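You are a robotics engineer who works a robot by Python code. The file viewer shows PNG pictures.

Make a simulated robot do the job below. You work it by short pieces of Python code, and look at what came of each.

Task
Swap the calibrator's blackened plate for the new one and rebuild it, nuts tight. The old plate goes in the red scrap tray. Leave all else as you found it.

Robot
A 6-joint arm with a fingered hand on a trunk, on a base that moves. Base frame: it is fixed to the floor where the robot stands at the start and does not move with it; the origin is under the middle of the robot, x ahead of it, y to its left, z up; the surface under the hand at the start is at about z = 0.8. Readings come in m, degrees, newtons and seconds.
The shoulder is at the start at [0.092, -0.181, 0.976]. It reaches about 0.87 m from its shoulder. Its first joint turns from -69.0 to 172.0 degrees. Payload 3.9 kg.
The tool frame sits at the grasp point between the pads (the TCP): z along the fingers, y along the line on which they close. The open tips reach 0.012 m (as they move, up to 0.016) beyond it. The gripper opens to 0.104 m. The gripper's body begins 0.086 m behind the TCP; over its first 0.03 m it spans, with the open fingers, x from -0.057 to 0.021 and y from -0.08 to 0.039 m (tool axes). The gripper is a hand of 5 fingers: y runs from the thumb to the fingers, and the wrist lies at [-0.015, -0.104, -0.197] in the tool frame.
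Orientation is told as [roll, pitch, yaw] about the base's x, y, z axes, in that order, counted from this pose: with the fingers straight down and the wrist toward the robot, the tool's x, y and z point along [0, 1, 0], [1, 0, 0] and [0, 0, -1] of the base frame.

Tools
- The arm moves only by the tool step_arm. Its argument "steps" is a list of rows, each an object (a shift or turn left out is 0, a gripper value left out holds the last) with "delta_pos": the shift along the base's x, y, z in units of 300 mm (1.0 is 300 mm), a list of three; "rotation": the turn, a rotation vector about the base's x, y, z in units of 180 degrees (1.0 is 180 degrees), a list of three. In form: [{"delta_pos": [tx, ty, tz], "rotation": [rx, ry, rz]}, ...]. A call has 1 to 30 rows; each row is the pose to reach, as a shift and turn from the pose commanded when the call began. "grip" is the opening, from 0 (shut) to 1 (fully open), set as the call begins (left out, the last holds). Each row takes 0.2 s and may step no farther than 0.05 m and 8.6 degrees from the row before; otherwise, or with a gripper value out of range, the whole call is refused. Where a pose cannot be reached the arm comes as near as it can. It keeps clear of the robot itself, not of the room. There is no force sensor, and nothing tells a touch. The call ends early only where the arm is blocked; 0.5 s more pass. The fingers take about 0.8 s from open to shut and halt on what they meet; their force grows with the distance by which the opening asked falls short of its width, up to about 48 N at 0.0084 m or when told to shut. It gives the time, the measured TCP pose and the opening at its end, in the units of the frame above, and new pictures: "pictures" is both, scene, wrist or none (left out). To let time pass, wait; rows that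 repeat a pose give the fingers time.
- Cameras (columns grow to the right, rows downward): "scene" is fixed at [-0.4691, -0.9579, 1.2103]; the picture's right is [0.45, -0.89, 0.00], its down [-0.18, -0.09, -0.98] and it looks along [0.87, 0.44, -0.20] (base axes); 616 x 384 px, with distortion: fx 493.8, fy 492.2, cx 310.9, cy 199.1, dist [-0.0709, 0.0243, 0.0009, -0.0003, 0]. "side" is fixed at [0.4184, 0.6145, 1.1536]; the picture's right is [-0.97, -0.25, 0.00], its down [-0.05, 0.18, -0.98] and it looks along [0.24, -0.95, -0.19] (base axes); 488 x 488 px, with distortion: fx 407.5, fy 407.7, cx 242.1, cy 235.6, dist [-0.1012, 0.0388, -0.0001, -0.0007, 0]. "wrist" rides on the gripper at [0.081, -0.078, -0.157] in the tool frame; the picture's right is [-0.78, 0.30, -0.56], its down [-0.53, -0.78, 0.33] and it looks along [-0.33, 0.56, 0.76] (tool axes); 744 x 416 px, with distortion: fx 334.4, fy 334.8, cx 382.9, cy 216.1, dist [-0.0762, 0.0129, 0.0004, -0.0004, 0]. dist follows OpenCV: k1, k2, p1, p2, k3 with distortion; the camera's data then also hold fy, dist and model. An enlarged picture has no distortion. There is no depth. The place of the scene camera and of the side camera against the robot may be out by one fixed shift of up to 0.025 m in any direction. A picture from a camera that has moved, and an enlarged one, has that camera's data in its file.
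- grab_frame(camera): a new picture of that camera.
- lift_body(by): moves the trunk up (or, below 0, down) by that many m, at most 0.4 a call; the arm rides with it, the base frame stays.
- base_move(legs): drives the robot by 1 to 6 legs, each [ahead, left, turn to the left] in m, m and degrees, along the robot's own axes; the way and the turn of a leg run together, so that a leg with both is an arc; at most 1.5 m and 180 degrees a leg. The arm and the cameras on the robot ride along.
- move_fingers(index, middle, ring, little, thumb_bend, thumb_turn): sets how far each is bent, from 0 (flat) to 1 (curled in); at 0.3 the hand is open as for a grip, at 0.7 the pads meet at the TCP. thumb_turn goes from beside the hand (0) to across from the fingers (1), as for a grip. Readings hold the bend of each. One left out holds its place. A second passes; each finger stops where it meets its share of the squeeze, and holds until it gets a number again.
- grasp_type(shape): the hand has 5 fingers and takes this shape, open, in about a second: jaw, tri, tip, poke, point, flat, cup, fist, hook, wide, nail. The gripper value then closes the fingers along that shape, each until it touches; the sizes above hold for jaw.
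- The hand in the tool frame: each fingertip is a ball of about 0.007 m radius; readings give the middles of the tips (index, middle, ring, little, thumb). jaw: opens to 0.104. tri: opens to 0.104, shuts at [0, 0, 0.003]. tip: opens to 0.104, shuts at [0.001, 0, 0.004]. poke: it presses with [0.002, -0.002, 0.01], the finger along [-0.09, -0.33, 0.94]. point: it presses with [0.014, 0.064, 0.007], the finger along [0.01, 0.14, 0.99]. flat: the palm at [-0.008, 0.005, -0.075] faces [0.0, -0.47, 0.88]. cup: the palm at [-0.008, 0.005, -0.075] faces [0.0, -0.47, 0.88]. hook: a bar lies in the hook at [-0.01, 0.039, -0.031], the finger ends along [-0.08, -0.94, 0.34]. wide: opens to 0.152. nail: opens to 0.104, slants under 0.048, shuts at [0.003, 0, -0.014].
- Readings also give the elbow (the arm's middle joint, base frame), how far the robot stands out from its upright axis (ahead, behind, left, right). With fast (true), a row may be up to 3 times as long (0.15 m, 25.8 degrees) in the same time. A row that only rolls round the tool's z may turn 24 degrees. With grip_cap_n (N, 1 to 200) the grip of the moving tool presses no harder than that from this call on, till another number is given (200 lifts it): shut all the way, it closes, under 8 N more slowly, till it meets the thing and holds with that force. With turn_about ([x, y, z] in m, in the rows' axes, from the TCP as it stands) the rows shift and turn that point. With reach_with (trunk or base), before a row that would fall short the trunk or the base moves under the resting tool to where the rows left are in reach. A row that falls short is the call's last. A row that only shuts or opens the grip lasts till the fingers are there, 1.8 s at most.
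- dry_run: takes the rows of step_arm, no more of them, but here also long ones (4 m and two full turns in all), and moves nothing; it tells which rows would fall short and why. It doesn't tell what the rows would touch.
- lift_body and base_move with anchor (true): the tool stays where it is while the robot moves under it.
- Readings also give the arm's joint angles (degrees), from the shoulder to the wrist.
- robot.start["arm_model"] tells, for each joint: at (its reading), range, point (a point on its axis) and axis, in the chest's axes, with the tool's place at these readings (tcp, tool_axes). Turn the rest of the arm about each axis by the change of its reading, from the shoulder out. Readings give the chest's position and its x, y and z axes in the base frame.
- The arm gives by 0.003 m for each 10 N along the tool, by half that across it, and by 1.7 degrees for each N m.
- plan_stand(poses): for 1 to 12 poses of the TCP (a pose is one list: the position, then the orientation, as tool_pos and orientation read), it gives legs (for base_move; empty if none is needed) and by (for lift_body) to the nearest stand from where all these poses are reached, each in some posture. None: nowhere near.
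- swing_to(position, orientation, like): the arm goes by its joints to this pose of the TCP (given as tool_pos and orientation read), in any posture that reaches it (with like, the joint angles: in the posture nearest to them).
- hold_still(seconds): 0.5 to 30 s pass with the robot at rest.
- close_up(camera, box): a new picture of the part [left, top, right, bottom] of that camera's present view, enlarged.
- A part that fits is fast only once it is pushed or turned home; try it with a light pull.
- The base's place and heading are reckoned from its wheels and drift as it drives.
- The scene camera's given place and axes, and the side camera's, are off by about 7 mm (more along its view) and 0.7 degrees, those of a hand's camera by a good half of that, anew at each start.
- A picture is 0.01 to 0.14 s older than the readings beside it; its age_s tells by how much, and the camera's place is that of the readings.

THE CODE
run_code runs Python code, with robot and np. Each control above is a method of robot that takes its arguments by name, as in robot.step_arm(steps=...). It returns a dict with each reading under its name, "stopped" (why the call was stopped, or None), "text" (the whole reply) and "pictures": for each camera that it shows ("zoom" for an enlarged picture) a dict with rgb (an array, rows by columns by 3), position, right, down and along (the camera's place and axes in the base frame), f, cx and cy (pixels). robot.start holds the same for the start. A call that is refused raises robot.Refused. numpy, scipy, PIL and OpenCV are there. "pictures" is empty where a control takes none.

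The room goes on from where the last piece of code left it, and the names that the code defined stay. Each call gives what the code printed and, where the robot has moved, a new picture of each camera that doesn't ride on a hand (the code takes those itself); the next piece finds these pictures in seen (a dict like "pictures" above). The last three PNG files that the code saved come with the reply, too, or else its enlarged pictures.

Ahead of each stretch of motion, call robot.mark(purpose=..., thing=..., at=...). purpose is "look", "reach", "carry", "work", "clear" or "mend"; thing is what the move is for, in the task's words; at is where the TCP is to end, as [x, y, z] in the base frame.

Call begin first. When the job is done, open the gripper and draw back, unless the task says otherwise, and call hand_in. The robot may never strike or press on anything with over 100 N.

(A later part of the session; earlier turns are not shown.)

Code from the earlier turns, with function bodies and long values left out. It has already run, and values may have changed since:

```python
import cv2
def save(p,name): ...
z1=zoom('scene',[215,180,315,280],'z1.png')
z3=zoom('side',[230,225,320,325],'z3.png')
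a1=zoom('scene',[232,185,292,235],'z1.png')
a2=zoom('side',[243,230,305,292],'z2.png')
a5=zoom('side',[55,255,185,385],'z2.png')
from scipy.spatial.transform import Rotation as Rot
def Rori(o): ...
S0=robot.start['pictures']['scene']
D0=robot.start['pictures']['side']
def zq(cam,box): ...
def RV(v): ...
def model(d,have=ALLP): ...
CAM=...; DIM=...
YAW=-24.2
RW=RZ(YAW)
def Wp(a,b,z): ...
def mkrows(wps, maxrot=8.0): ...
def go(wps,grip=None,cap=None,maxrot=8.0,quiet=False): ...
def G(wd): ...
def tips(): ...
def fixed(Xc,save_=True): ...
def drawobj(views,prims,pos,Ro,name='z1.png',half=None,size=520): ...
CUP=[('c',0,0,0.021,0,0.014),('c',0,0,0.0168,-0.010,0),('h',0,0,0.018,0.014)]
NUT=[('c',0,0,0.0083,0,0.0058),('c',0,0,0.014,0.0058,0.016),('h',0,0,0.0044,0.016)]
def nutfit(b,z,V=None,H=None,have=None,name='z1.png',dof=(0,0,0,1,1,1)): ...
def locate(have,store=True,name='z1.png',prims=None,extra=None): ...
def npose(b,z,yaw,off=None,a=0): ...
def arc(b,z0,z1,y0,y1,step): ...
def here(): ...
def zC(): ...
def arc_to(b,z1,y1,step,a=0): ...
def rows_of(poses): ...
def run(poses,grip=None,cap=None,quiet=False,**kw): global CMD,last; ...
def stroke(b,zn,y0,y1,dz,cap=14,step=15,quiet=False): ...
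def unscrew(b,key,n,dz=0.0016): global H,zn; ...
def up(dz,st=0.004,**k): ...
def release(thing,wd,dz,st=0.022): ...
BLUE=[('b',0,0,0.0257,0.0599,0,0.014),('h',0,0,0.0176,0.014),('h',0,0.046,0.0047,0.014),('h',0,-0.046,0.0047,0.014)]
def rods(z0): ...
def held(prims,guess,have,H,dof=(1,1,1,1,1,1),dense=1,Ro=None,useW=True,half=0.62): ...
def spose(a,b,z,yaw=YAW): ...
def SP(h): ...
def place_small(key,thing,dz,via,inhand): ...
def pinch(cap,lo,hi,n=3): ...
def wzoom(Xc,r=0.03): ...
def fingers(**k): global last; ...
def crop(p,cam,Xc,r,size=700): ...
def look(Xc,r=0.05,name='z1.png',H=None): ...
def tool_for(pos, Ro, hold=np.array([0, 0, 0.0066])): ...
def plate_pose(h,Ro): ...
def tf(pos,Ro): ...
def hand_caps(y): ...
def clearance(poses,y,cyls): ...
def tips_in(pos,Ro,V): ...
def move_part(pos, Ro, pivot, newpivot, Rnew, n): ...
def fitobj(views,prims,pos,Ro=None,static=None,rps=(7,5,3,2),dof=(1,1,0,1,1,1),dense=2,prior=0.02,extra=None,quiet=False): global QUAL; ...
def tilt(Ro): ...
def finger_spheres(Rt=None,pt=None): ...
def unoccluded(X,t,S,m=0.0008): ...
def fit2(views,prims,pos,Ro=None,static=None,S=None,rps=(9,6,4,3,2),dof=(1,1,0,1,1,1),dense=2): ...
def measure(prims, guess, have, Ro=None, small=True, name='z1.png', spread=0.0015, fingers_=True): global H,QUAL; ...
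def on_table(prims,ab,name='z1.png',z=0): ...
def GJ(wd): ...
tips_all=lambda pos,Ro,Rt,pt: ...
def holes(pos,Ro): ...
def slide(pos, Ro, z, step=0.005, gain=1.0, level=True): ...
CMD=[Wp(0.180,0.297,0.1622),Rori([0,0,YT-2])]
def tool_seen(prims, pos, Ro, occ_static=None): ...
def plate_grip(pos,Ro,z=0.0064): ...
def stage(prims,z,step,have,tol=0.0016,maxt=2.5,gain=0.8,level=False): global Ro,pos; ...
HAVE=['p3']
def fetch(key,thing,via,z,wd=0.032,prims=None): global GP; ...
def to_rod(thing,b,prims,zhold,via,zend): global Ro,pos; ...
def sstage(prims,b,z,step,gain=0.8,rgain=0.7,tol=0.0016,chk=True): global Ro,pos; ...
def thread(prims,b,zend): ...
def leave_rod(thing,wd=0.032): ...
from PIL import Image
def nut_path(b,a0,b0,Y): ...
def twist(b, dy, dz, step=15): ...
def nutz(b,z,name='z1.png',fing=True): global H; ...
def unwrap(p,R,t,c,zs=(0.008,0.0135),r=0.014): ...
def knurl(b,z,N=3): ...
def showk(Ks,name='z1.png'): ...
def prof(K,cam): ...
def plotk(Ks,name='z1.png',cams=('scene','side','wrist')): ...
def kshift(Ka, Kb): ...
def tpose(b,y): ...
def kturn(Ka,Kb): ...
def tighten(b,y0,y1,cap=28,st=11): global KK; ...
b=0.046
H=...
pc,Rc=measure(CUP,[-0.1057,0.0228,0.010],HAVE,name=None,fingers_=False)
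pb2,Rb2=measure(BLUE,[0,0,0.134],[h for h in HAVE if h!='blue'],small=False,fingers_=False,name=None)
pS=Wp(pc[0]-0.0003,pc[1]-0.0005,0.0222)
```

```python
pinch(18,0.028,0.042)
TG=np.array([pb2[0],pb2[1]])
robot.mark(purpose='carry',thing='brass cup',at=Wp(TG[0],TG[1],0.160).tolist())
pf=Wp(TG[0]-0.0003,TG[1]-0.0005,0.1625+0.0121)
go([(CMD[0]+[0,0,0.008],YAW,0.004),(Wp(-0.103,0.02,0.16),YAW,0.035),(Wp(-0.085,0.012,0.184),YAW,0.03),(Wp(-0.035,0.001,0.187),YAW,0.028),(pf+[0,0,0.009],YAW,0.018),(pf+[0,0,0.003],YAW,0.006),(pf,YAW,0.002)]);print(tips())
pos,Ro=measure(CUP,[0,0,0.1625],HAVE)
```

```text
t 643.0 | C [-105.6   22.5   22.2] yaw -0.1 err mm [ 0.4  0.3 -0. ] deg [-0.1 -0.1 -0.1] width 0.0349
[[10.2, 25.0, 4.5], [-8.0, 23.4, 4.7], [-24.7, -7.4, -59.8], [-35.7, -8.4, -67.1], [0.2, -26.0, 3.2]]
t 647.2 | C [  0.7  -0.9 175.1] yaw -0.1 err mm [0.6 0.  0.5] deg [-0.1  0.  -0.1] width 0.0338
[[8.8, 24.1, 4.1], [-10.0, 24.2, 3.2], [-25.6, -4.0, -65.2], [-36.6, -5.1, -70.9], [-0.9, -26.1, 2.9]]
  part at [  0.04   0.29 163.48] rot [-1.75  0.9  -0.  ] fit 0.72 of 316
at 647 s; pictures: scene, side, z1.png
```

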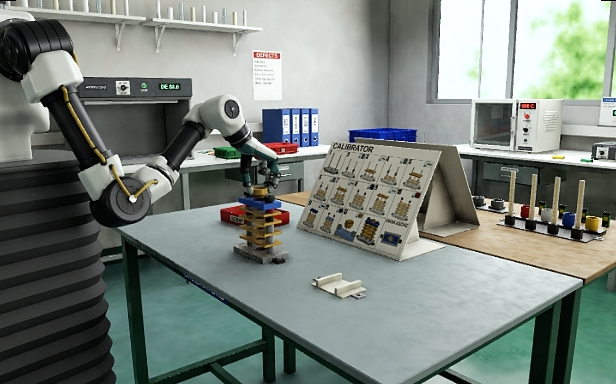

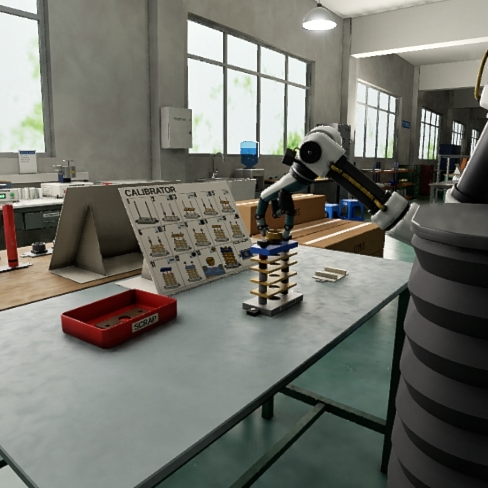

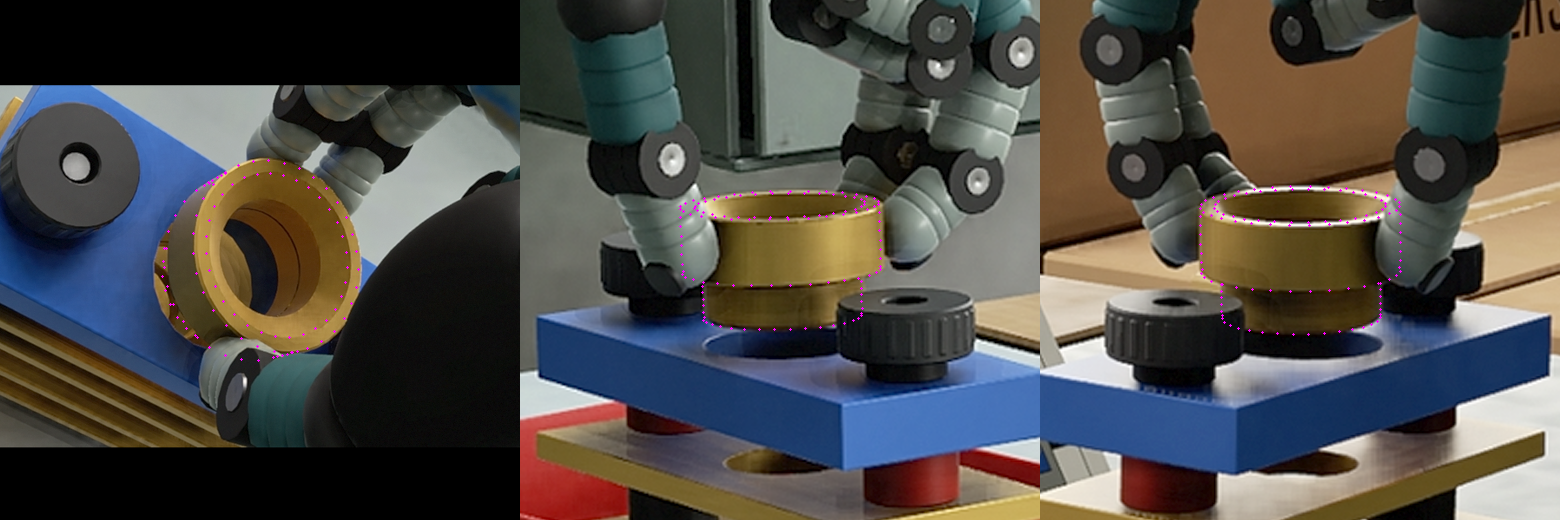

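```python
def cstage(z,step,gain=0.8,rgain=0.7,tol=0.0016):
    global pos,Ro
    n=max(2,int(np.ceil(abs(z-pos[2])/step)));rv=Rot.from_matrix(Ro).as_rotvec()*[1,1,0]
    if np.degrees(np.linalg.norm(rv))<1.2:rv*=0
    Rn=RV(-rgain*rv)@Ro;tg=np.r_[TG+(pos[:2]-TG)*(1-gain),pos[2]];m=2;first=move_part(pos,Ro,[0,0,0],tg,Rn,m)
    run([(first[min(k,m-1)][0]+[0,0,(z-pos[2])*(k+1)/n],first[min(k,m-1)][1]) for k in range(n)])
    pos,Ro=measure(CUP,[tg[0],tg[1],z],HAVE,Ro=Rn,spread=0.001)
    assert QUAL>0.55 and abs(pos[2]-z)<tol,'check'
    return np.linalg.norm(pos[:2]-TG)*1e3
e=cstage(0.1593,0.0022);print(e)
if e>0.8:e=cstage(0.1587,0.002);print(e)
assert e<1.0
e=cstage(0.1525,0.0025,gain=0.6,rgain=0);print(e)
```

```text
t 648.0 | C [ -0.7  -3.4 170.6] yaw 0.0 err mm [-1.  -1.7  0.2] deg [-0.22  0.13  0.  ] width 0.0338
  part at [  0.62  -1.9  158.64] rot [-0.22  0.62 -0.  ] fit 0.69 of 282
1.4870355618235578
t 648.8 | C [ -1.1  -1.2 170.2] yaw 0.0 err mm [-1.2 -0.6 -0.2] deg [-0.22  0.13  0.  ] width 0.0338
  part at [  0.32   0.12 158.92] rot [-0.31  0.46 -0.  ] fit 0.68 of 285
0.5615491525381258
t 649.8 | C [  0.   -0.9 163. ] yaw 0.0 err mm [-0.1  0.  -1. ] deg [-0.22  0.13  0.  ] width 0.0338
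  part at [  0.12   0.01 153.02] rot [-0.32  0.73 -0.  ] fit 0.66 of 211
0.5215320155060914
at 650 s; pictures: scene, side, z1.png
```

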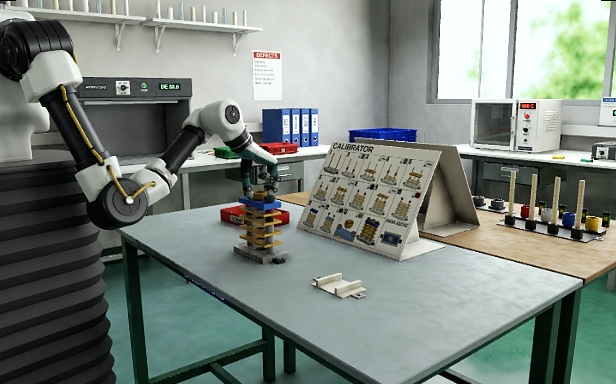

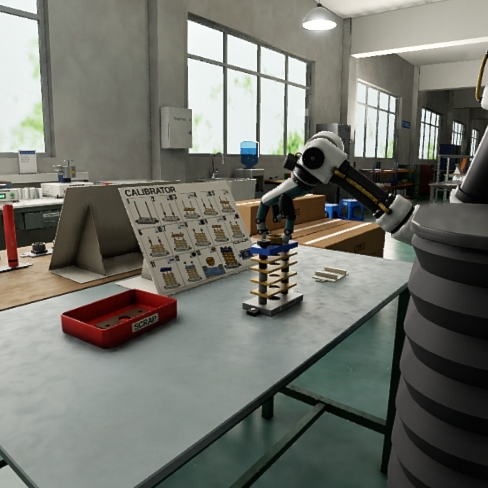

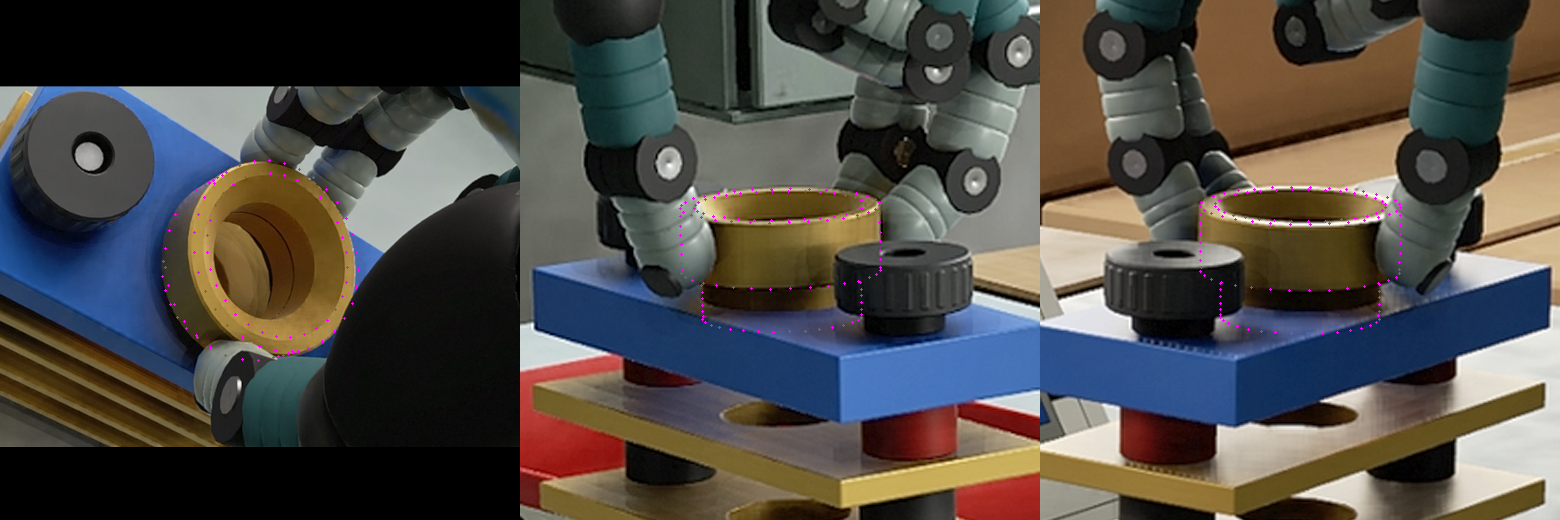

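```python
robot.mark(purpose='work',thing='brass cup',at=(CMD[0]-[0,0,0.0066]).tolist())
go([(CMD[0]+RW@[0.0002,-0.0002,-0.0066],CMD[1],0.0022)]);print(tips())
pos,Ro=measure(CUP,[TG[0],TG[1],0.148],HAVE,spread=0.001)
```

```text
t 651.0 | C [  1.1  -1.3 160.2] yaw 0.1 err mm [ 0.7 -0.2  2.8] deg [ 0.08 -0.07  0.11] width 0.0338
[[8.8, 24.1, 4.1], [-10.0, 24.2, 3.2], [-25.6, -4.0, -65.2], [-36.6, -5.1, -70.9], [-0.9, -26.1, 2.9]]
  part at [  0.68  -0.42 148.24] rot [-0.15 -0.42 -0.  ] fit 0.67 of 226
at 651 s; pictures: scene, side, z1.png
```

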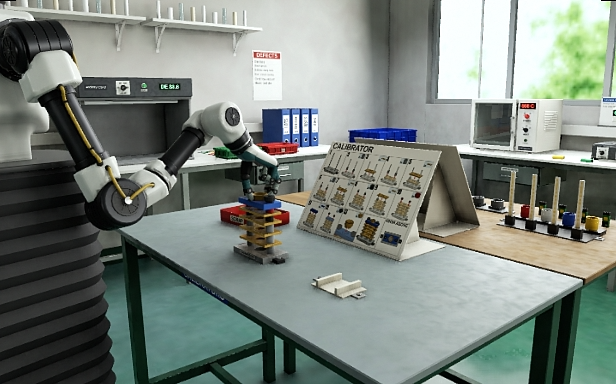

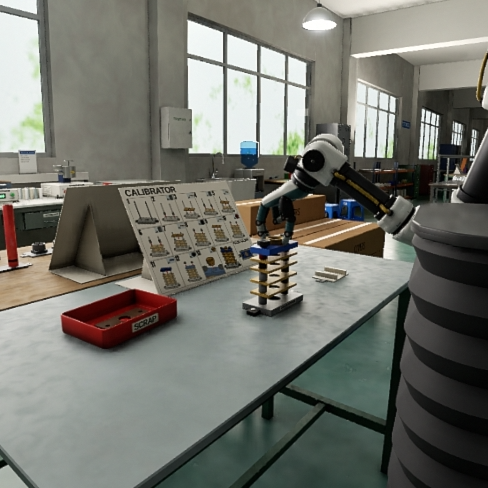

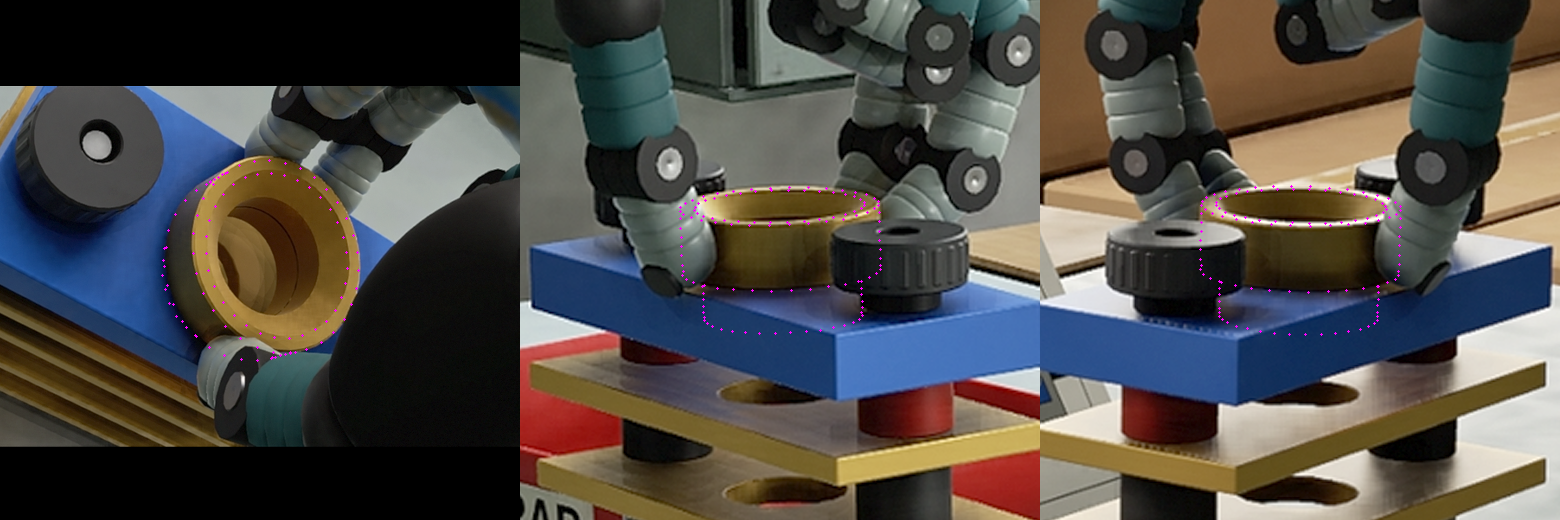

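```python
for k in ['z1','z2','z3','a1','a2','a3','a4','a5','REFN','H0','H1']:
    v=globals()[k]
    if 'rgb' in v: print(k,v['rgb'].shape,np.round(v['position'],3),round(v['f']),round(v['cx']),round(v['cy']))
    else: print(k,list(v.keys()))
ims=[]
for k in ['z1','z2','z3','a1','a2','a3','a4','a5']:
    ims.append(cv2.resize(globals()[k]['rgb'],(380,260)))
for k in ['H0','H1']:
    for c in globals()[k]:ims.append(cv2.resize(globals()[k][c]['rgb'],(380,260)))
Image.fromarray(np.vstack([np.hstack(ims[i:i+4]) for i in(0,4,8)])).save('z1.png')
```

```text
z1 (385, 616, 3) [-0.469 -0.958  1.21 ] 1888 484 73
z2 (385, 616, 3) [-0.469 -0.958  1.21 ] 1448 133 190
z3 (488, 488, 3) [0.418 0.614 1.154] 1973 83 52
a1 (385, 616, 3) [-0.469 -0.958  1.21 ] 3780 683 109
a2 (488, 488, 3) [0.418 0.614 1.154] 3190 -7 44
a3 (385, 616, 3) [-0.469 -0.958  1.21 ] 3761 85 -451
a4 (488, 488, 3) [0.418 0.614 1.154] 3246 -463 -73
a5 (488, 488, 3) [0.418 0.614 1.154] 1464 693 -68
REFN ['scene', 'side', 'wrist']
H0 ['scene', 'side']
H1 ['scene', 'side']
at 651 s; pictures: z1.png
```

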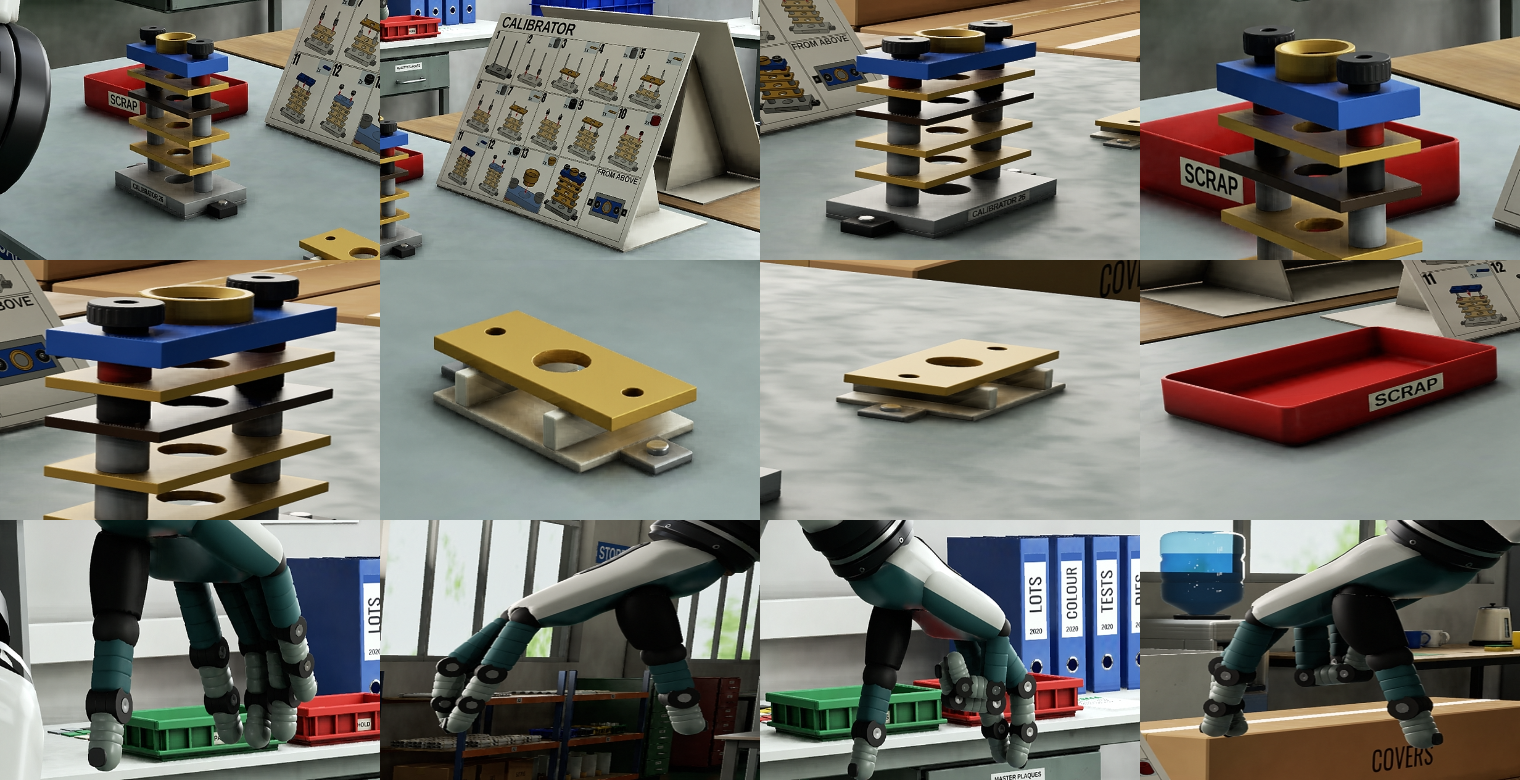

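```python
def topfit(vs,S=None):
    out={}
    for nm,pr,g,hv in(('cup',CUP,[0,0,0.148],HAVE),('nL',NUT,[0,0.046,0.148],[h for h in HAVE if h!='nL']+['cup']),('nR',NUT,[0,-0.046,0.148],[h for h in HAVE if h!='nR']+['cup']),('blue',BLUE,[0,0,0.134],[h for h in HAVE if h!='blue']+['cup'])):
        r=fit2(vs,pr,g,None,model(DIM,hv),S,dof=(0,0,0,1,1,1),dense=2,rps=(5,3,2));print('  ',nm,(r[0]*1e3).round(2),'fit %.2f of %d'%r[2:]);out[nm]=r
    return out
print('start');vs0=[(a1,*CAM['scene']),(a2,*CAM['side'])];T0=topfit(vs0)
H=fixed([0,0,0.15],False);print('now');T1=topfit([(H[c],*CAM[c]) for c in H],finger_spheres())
def same_view(p0,p1):
    k=p0['f']/p1['f'];M=np.array([[k,0,p0['cx']-k*p1['cx']],[0,k,p0['cy']-k*p1['cy']]]);return cv2.warpAffine(p1['rgb'],M,p0['rgb'].shape[1::-1],flags=cv2.INTER_CUBIC)
A=np.vstack([a1['rgb'][20:210,100:480],same_view(a1,H['scene'])[20:210,100:480]]);B=np.vstack([a2['rgb'][10:200,50:440],same_view(a2,H['side'])[10:200,50:440]])
Image.fromarray(cv2.resize(np.hstack([A,B]),None,fx=2,fy=2,interpolation=cv2.INTER_CUBIC)).save('z1.png')
```

```text
start
   cup [ -0.38  -0.08 148.03] fit 0.75 of 336
   nL [ -0.14  45.94 147.97] fit 0.74 of 442
   nR [ -0.09 -46.05 147.92] fit 0.78 of 443
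   blue [ -0.17  -0.01 133.87] fit 0.52 of 369
now
   cup [  0.88  -0.42 148.23] fit 0.64 of 225
   nL [  0.05  45.97 147.63] fit 0.75 of 288
   nR [  0.03 -45.94 147.7 ] fit 0.73 of 283
   blue [  0.36  -0.27 133.7 ] fit 0.68 of 297
at 651 s; pictures: z1.png
```

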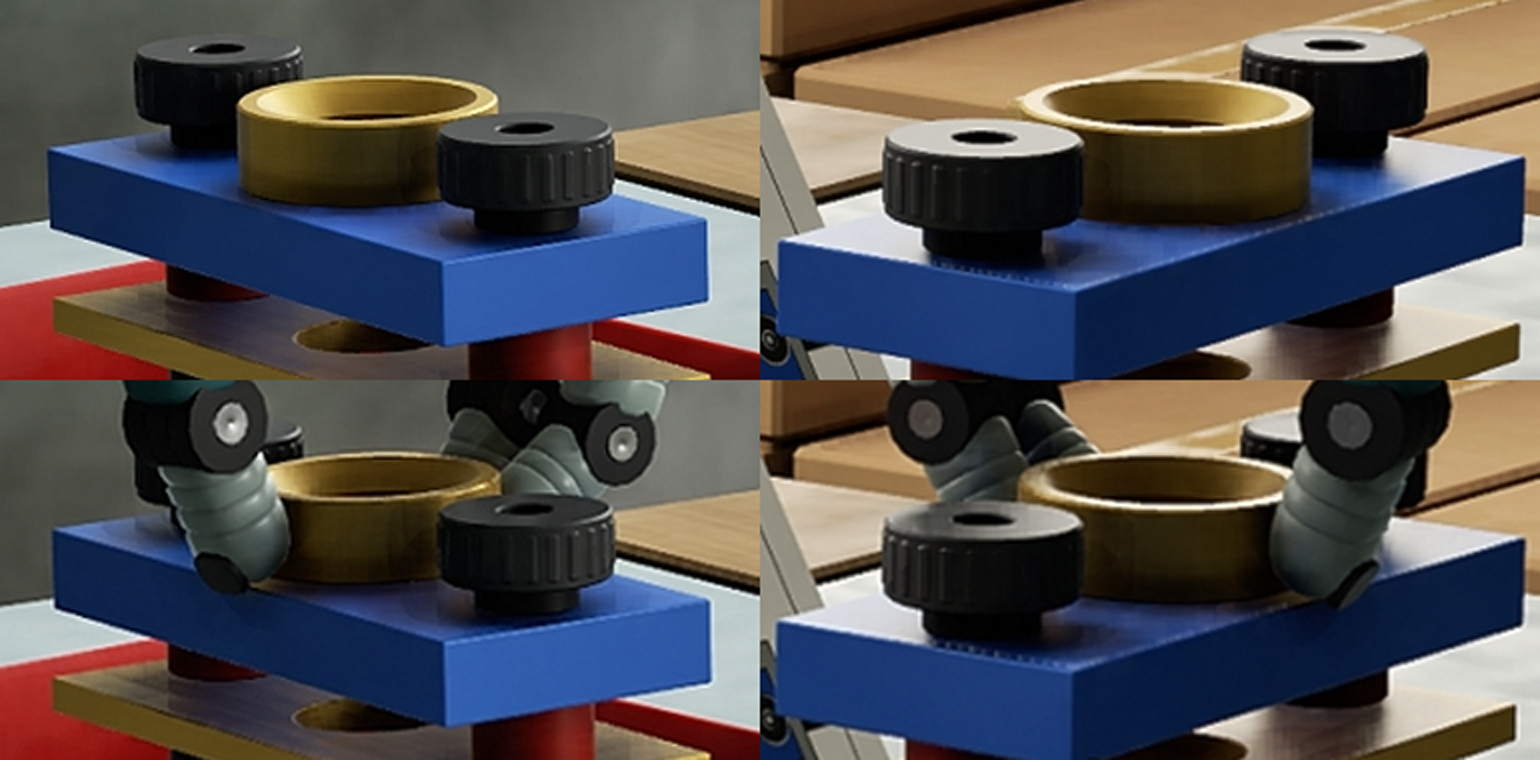

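```python
p=CMD[0].copy();robot.mark(purpose='clear',thing='brass cup',at=Wp(0,0,0.195).tolist())
run([(p+[0,0,0.001],CMD[1])]*2+mkrows([(p+[0,0,0.009],CMD[1],0.008),(Wp(0,0,0.195),YAW,0.016)]),grip=G(0.060))
H=fixed([0,0,0.15],False);T1=topfit([(H[c],*CAM[c]) for c in H],finger_spheres())
A=np.vstack([a1['rgb'][20:210,100:480],same_view(a1,H['scene'])[20:210,100:480]]);B=np.vstack([a2['rgb'][10:200,50:440],same_view(a2,H['side'])[10:200,50:440]])
Image.fromarray(cv2.resize(np.hstack([A,B]),None,fx=2,fy=2,interpolation=cv2.INTER_CUBIC)).save('z1.png')
save(wzoom([0,0,0.155],0.06),'z2.png')
```

```text
t 652.7 | C [  0.3  -0.5 194.3] yaw 0.0 err mm [ 0.3 -0.5 -0.7] deg [ 0.2  0.3 -0. ] width 0.0623
   cup [ -0.47  -0.23 147.88] fit 0.75 of 337
   nL [ -0.02  46.1  147.77] fit 0.80 of 441
   nR [  0.05 -46.06 147.77] fit 0.85 of 443
   blue [  0.43  -0.38 133.67] fit 0.56 of 370
at 653 s; pictures: scene, side, z1.png, z2.png
```

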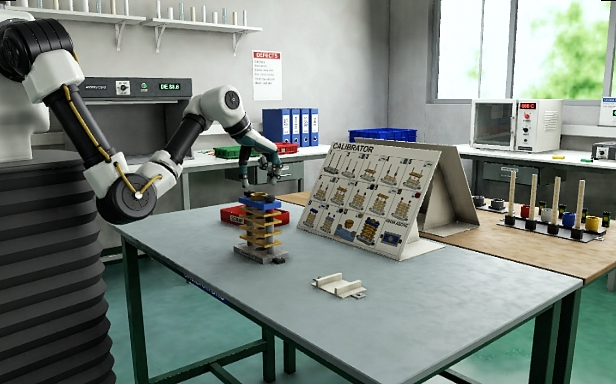

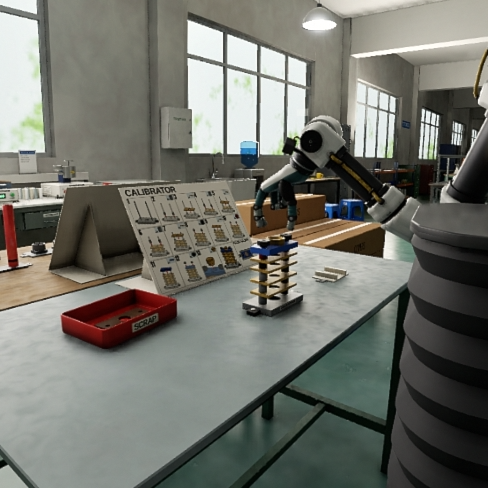

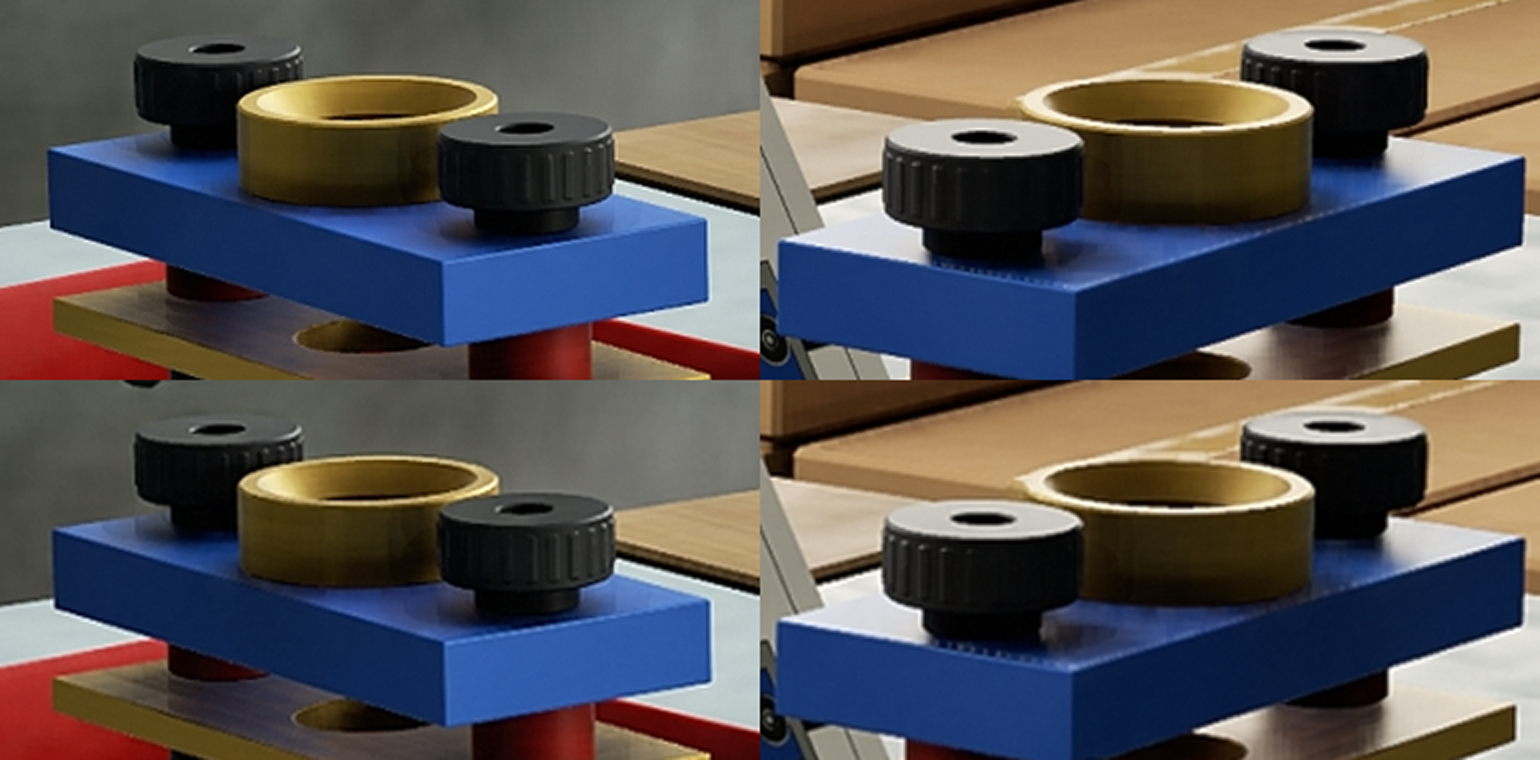

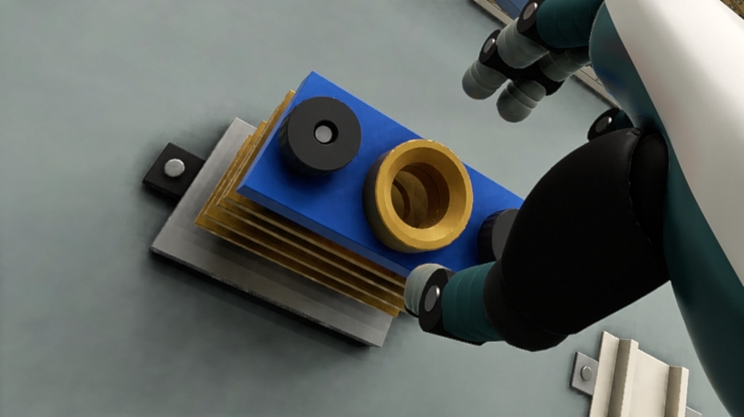

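```python
for tg in [(-0.06,0.06,0.30),(-0.08,0.08,0.28),(-0.04,0.08,0.30),(0,0.05,0.31),(-0.1,0.1,0.25)]:
    ps=mkrows([(Wp(*tg),YAW,0.03)]);print(tg,robot.dry_run(steps=rows_of(ps))['text'].split('\n')[0][:200])
```

```text
(-0.06, 0.06, 0.3) would fall short: row 4, 5 (row 4: joint 5 at its end (1 is at the shoulder); short by 0.013 m and 0.0 degrees; another posture of the arm reaches the last pose; with reach_with the robot looks for a 
(-0.08, 0.08, 0.28) would fall short: row 5 (row 5: joint 5 at its end (1 is at the shoulder); short by 0.02 m and 0.0 degrees; another posture of the arm reaches the last pose; with reach_with the robot looks for a plac
(-0.04, 0.08, 0.3) would fall short: row 5 (row 5: joint 5 at its end (1 is at the shoulder); short by 0.027 m and 0.0 degrees; another posture of the arm reaches the last pose; with reach_with the robot looks for a pla
(0, 0.05, 0.31) would fall short: row 5 (row 5: joint 5 at its end (1 is at the shoulder); short by 0.015 m and 0.0 degrees; another posture of the arm reaches the last pose; with reach_with the robot looks for a pla
(-0.1, 0.1, 0.25) would fall short: row 5, 6 (row 5: the arm would meet the robot's body; short by 0.015 m and 0.0 degrees; another posture of the arm reaches the last pose; with reach_with the robot looks for a place
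at 653 s; pictures: scene, side
```

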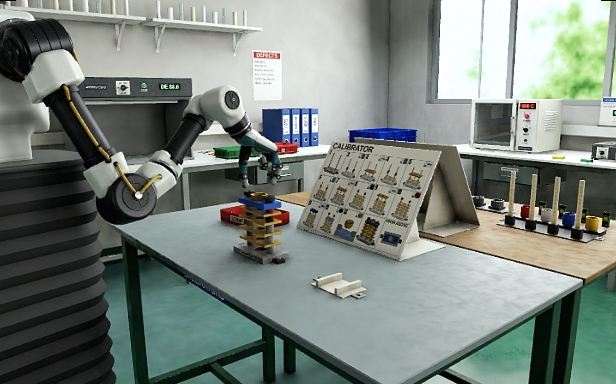

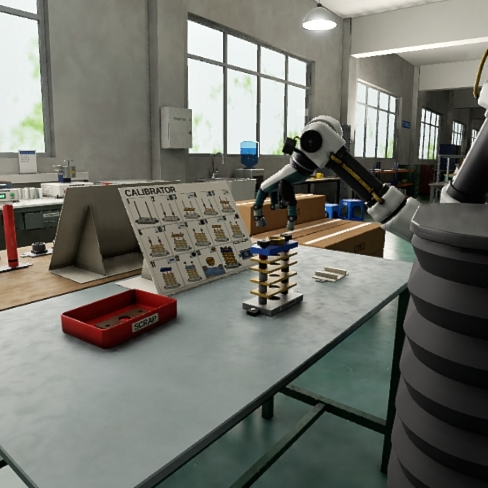

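```python
OKP=None
for tg,pt in [((-0.04,0.02,0.33),-25),((-0.03,0.03,0.32),-20),((-0.02,0.02,0.31),-20),((0,0.02,0.30),-15)]:
    Rt=RW@RV(np.radians([0,pt,0]))@RW.T@Rori([0,0,YAW]);ps=mkrows([(Wp(*tg),Rt,0.028)]);tx=robot.dry_run(steps=rows_of(ps))['text'].split('\n')[0];print(tg,pt,(RW.T@Rt[:,2]).round(2),tx[:200])
    if OKP is None and 'every row' in tx:OKP=ps
```

```text
(-0.04, 0.02, 0.33) -25 [ 0.42 -0.   -0.91] every row is in reach
(-0.03, 0.03, 0.32) -20 [ 0.34  0.   -0.94] every row is in reach
(-0.02, 0.02, 0.31) -20 [ 0.34  0.   -0.94] every row is in reach
(0, 0.02, 0.3) -15 [ 0.26 -0.   -0.97] every row is in reach
at 653 s; pictures: scene, side
```

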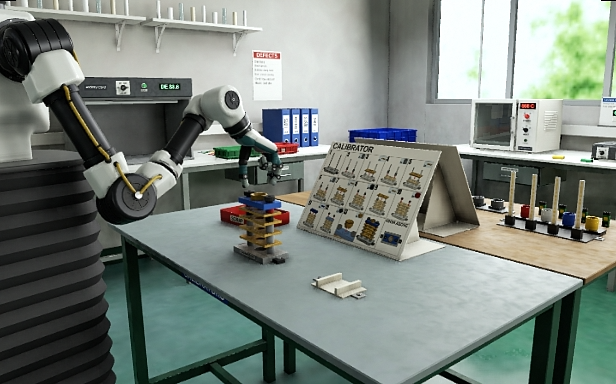

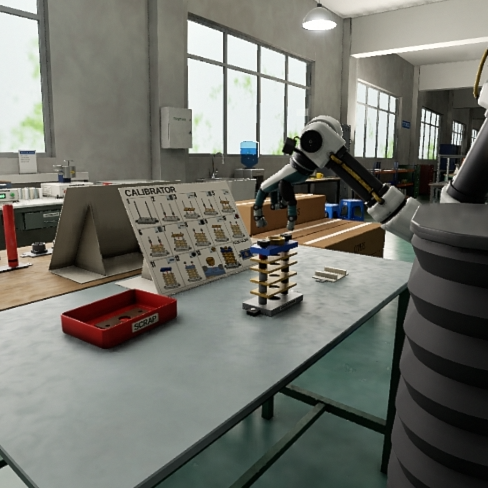

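```python
robot.mark(purpose='clear',thing='calibrator',at=OKP[-1][0].tolist())
run(OKP,grip=1.0,cap=200)
def box_of(p,f0):
    k=f0['f']/p['f'];h,w=p['rgb'].shape[:2]
    return [int(round(f0['cx']-p['cx']*k)),int(round(f0['cy']-p['cy']*k)),int(round(f0['cx']+(w-p['cx'])*k)),int(round(f0['cy']+(h-p['cy'])*k))]
rows=[]
for p0,cam,f0 in((z1,'scene',S0),(z3,'side',D0),(a5,'side',D0)):
    bx=box_of(p0,f0);bx=[max(0,v) for v in bx];p1=zq(cam,bx);rows.append((p0['rgb'],same_view(p0,p1)))
Image.fromarray(np.vstack([np.hstack(rows[0])])).save('z1.png')
Image.fromarray(np.vstack([np.hstack(rows[1]),np.hstack(rows[2])])).save('z2.png')
s=robot.grab_frame(camera='scene')['pictures']['scene'];d=robot.grab_frame(camera='side')['pictures']['side'];w=robot.grab_frame(camera='wrist')['pictures']['wrist']
im=Image.new('RGB',(1500,900));im.paste(Image.fromarray(S0['rgb']),(0,0));im.paste(Image.fromarray(s['rgb']),(620,0));im.paste(Image.fromarray(w['rgb']),(750,400));im.paste(Image.fromarray(D0['rgb'][150:400]),(0,390));im.paste(Image.fromarray(d['rgb'][150:400]),(0,645));im.save('z3.png')
```

```text
t 654.3 | C [-39.2  20.2 330.3] yaw -0.1 err mm [0.8 0.2 0.3] deg [ 0.09  0.3  -0.06] width 0.1029
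at 654 s; pictures: scene, side, z1.png, z2.png, z3.png
```

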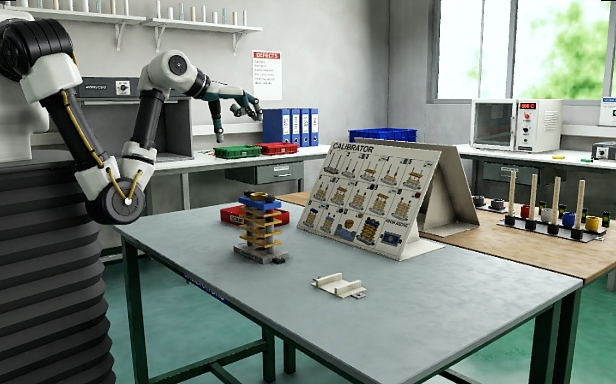

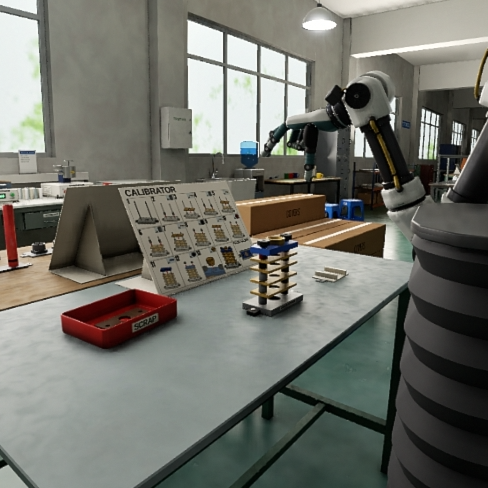

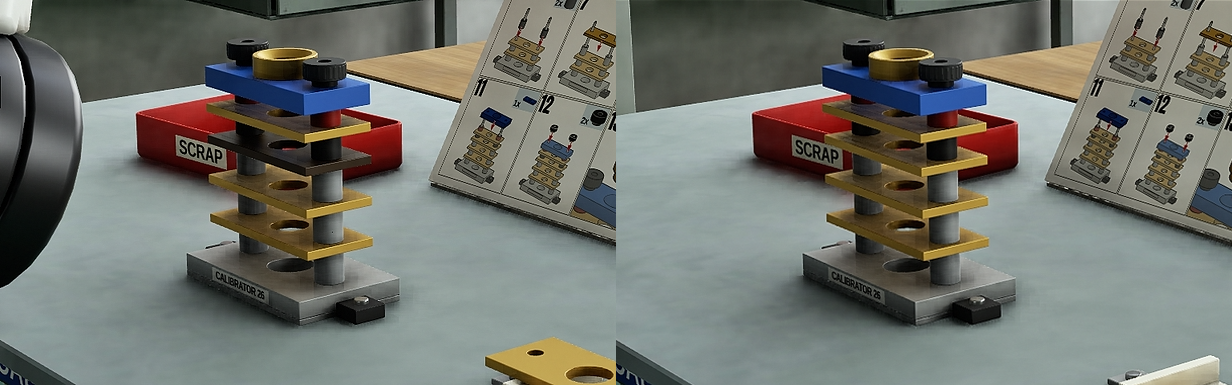

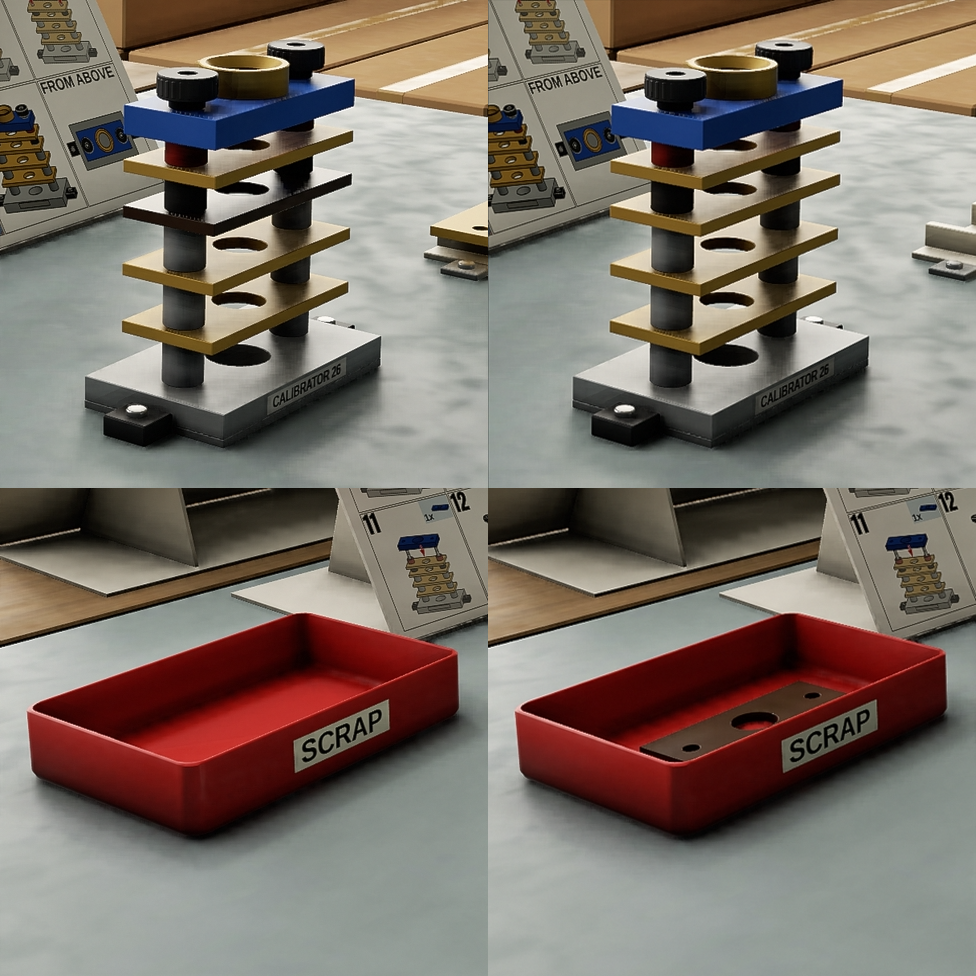

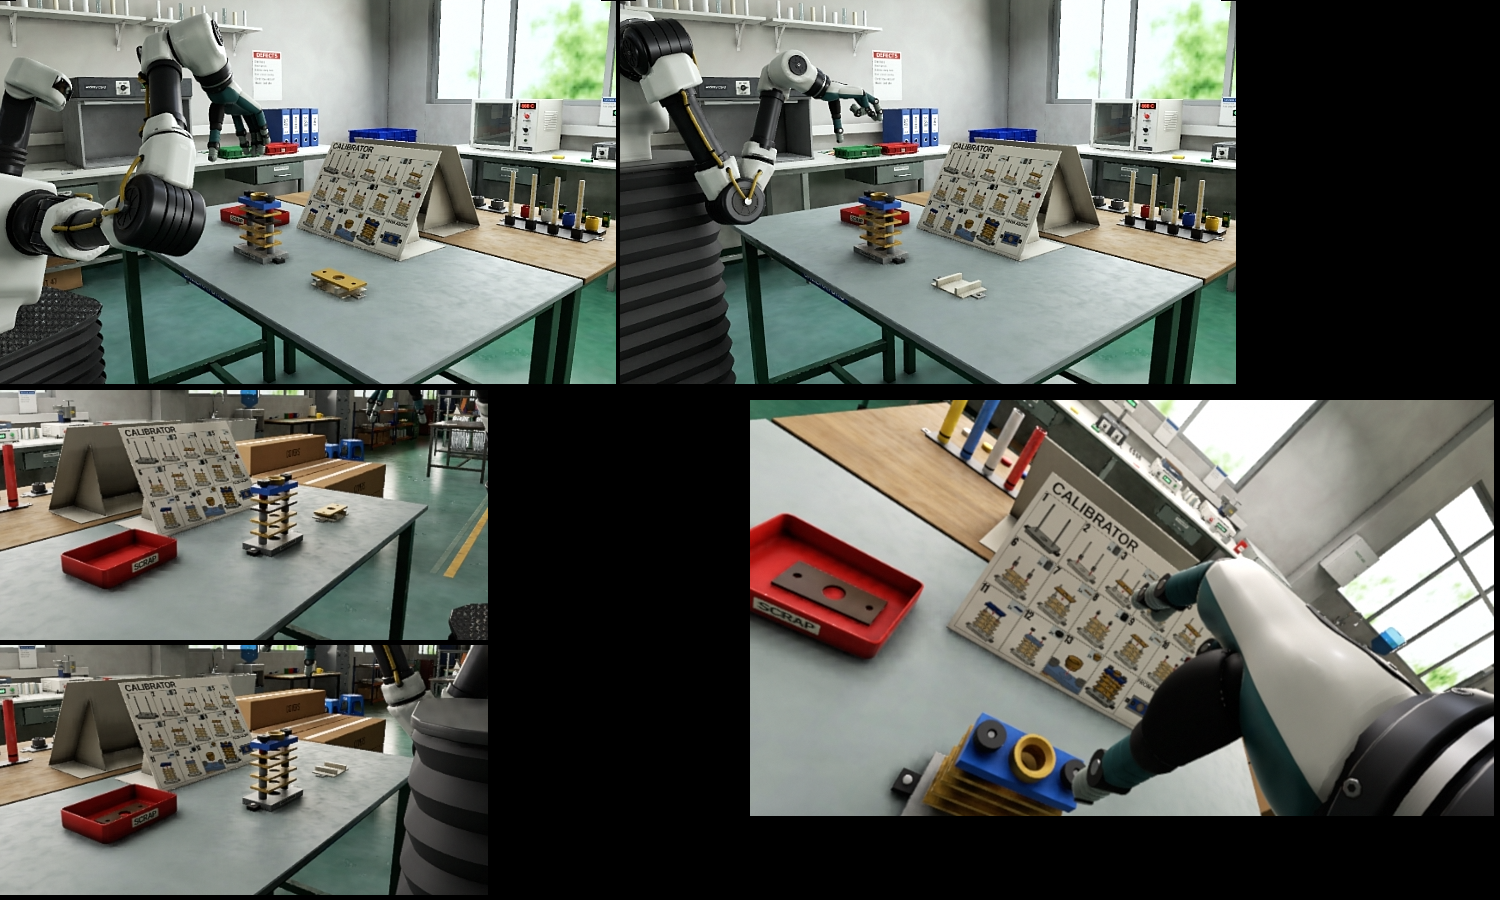

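Request:
hand_in()

```text
Handed in.
```

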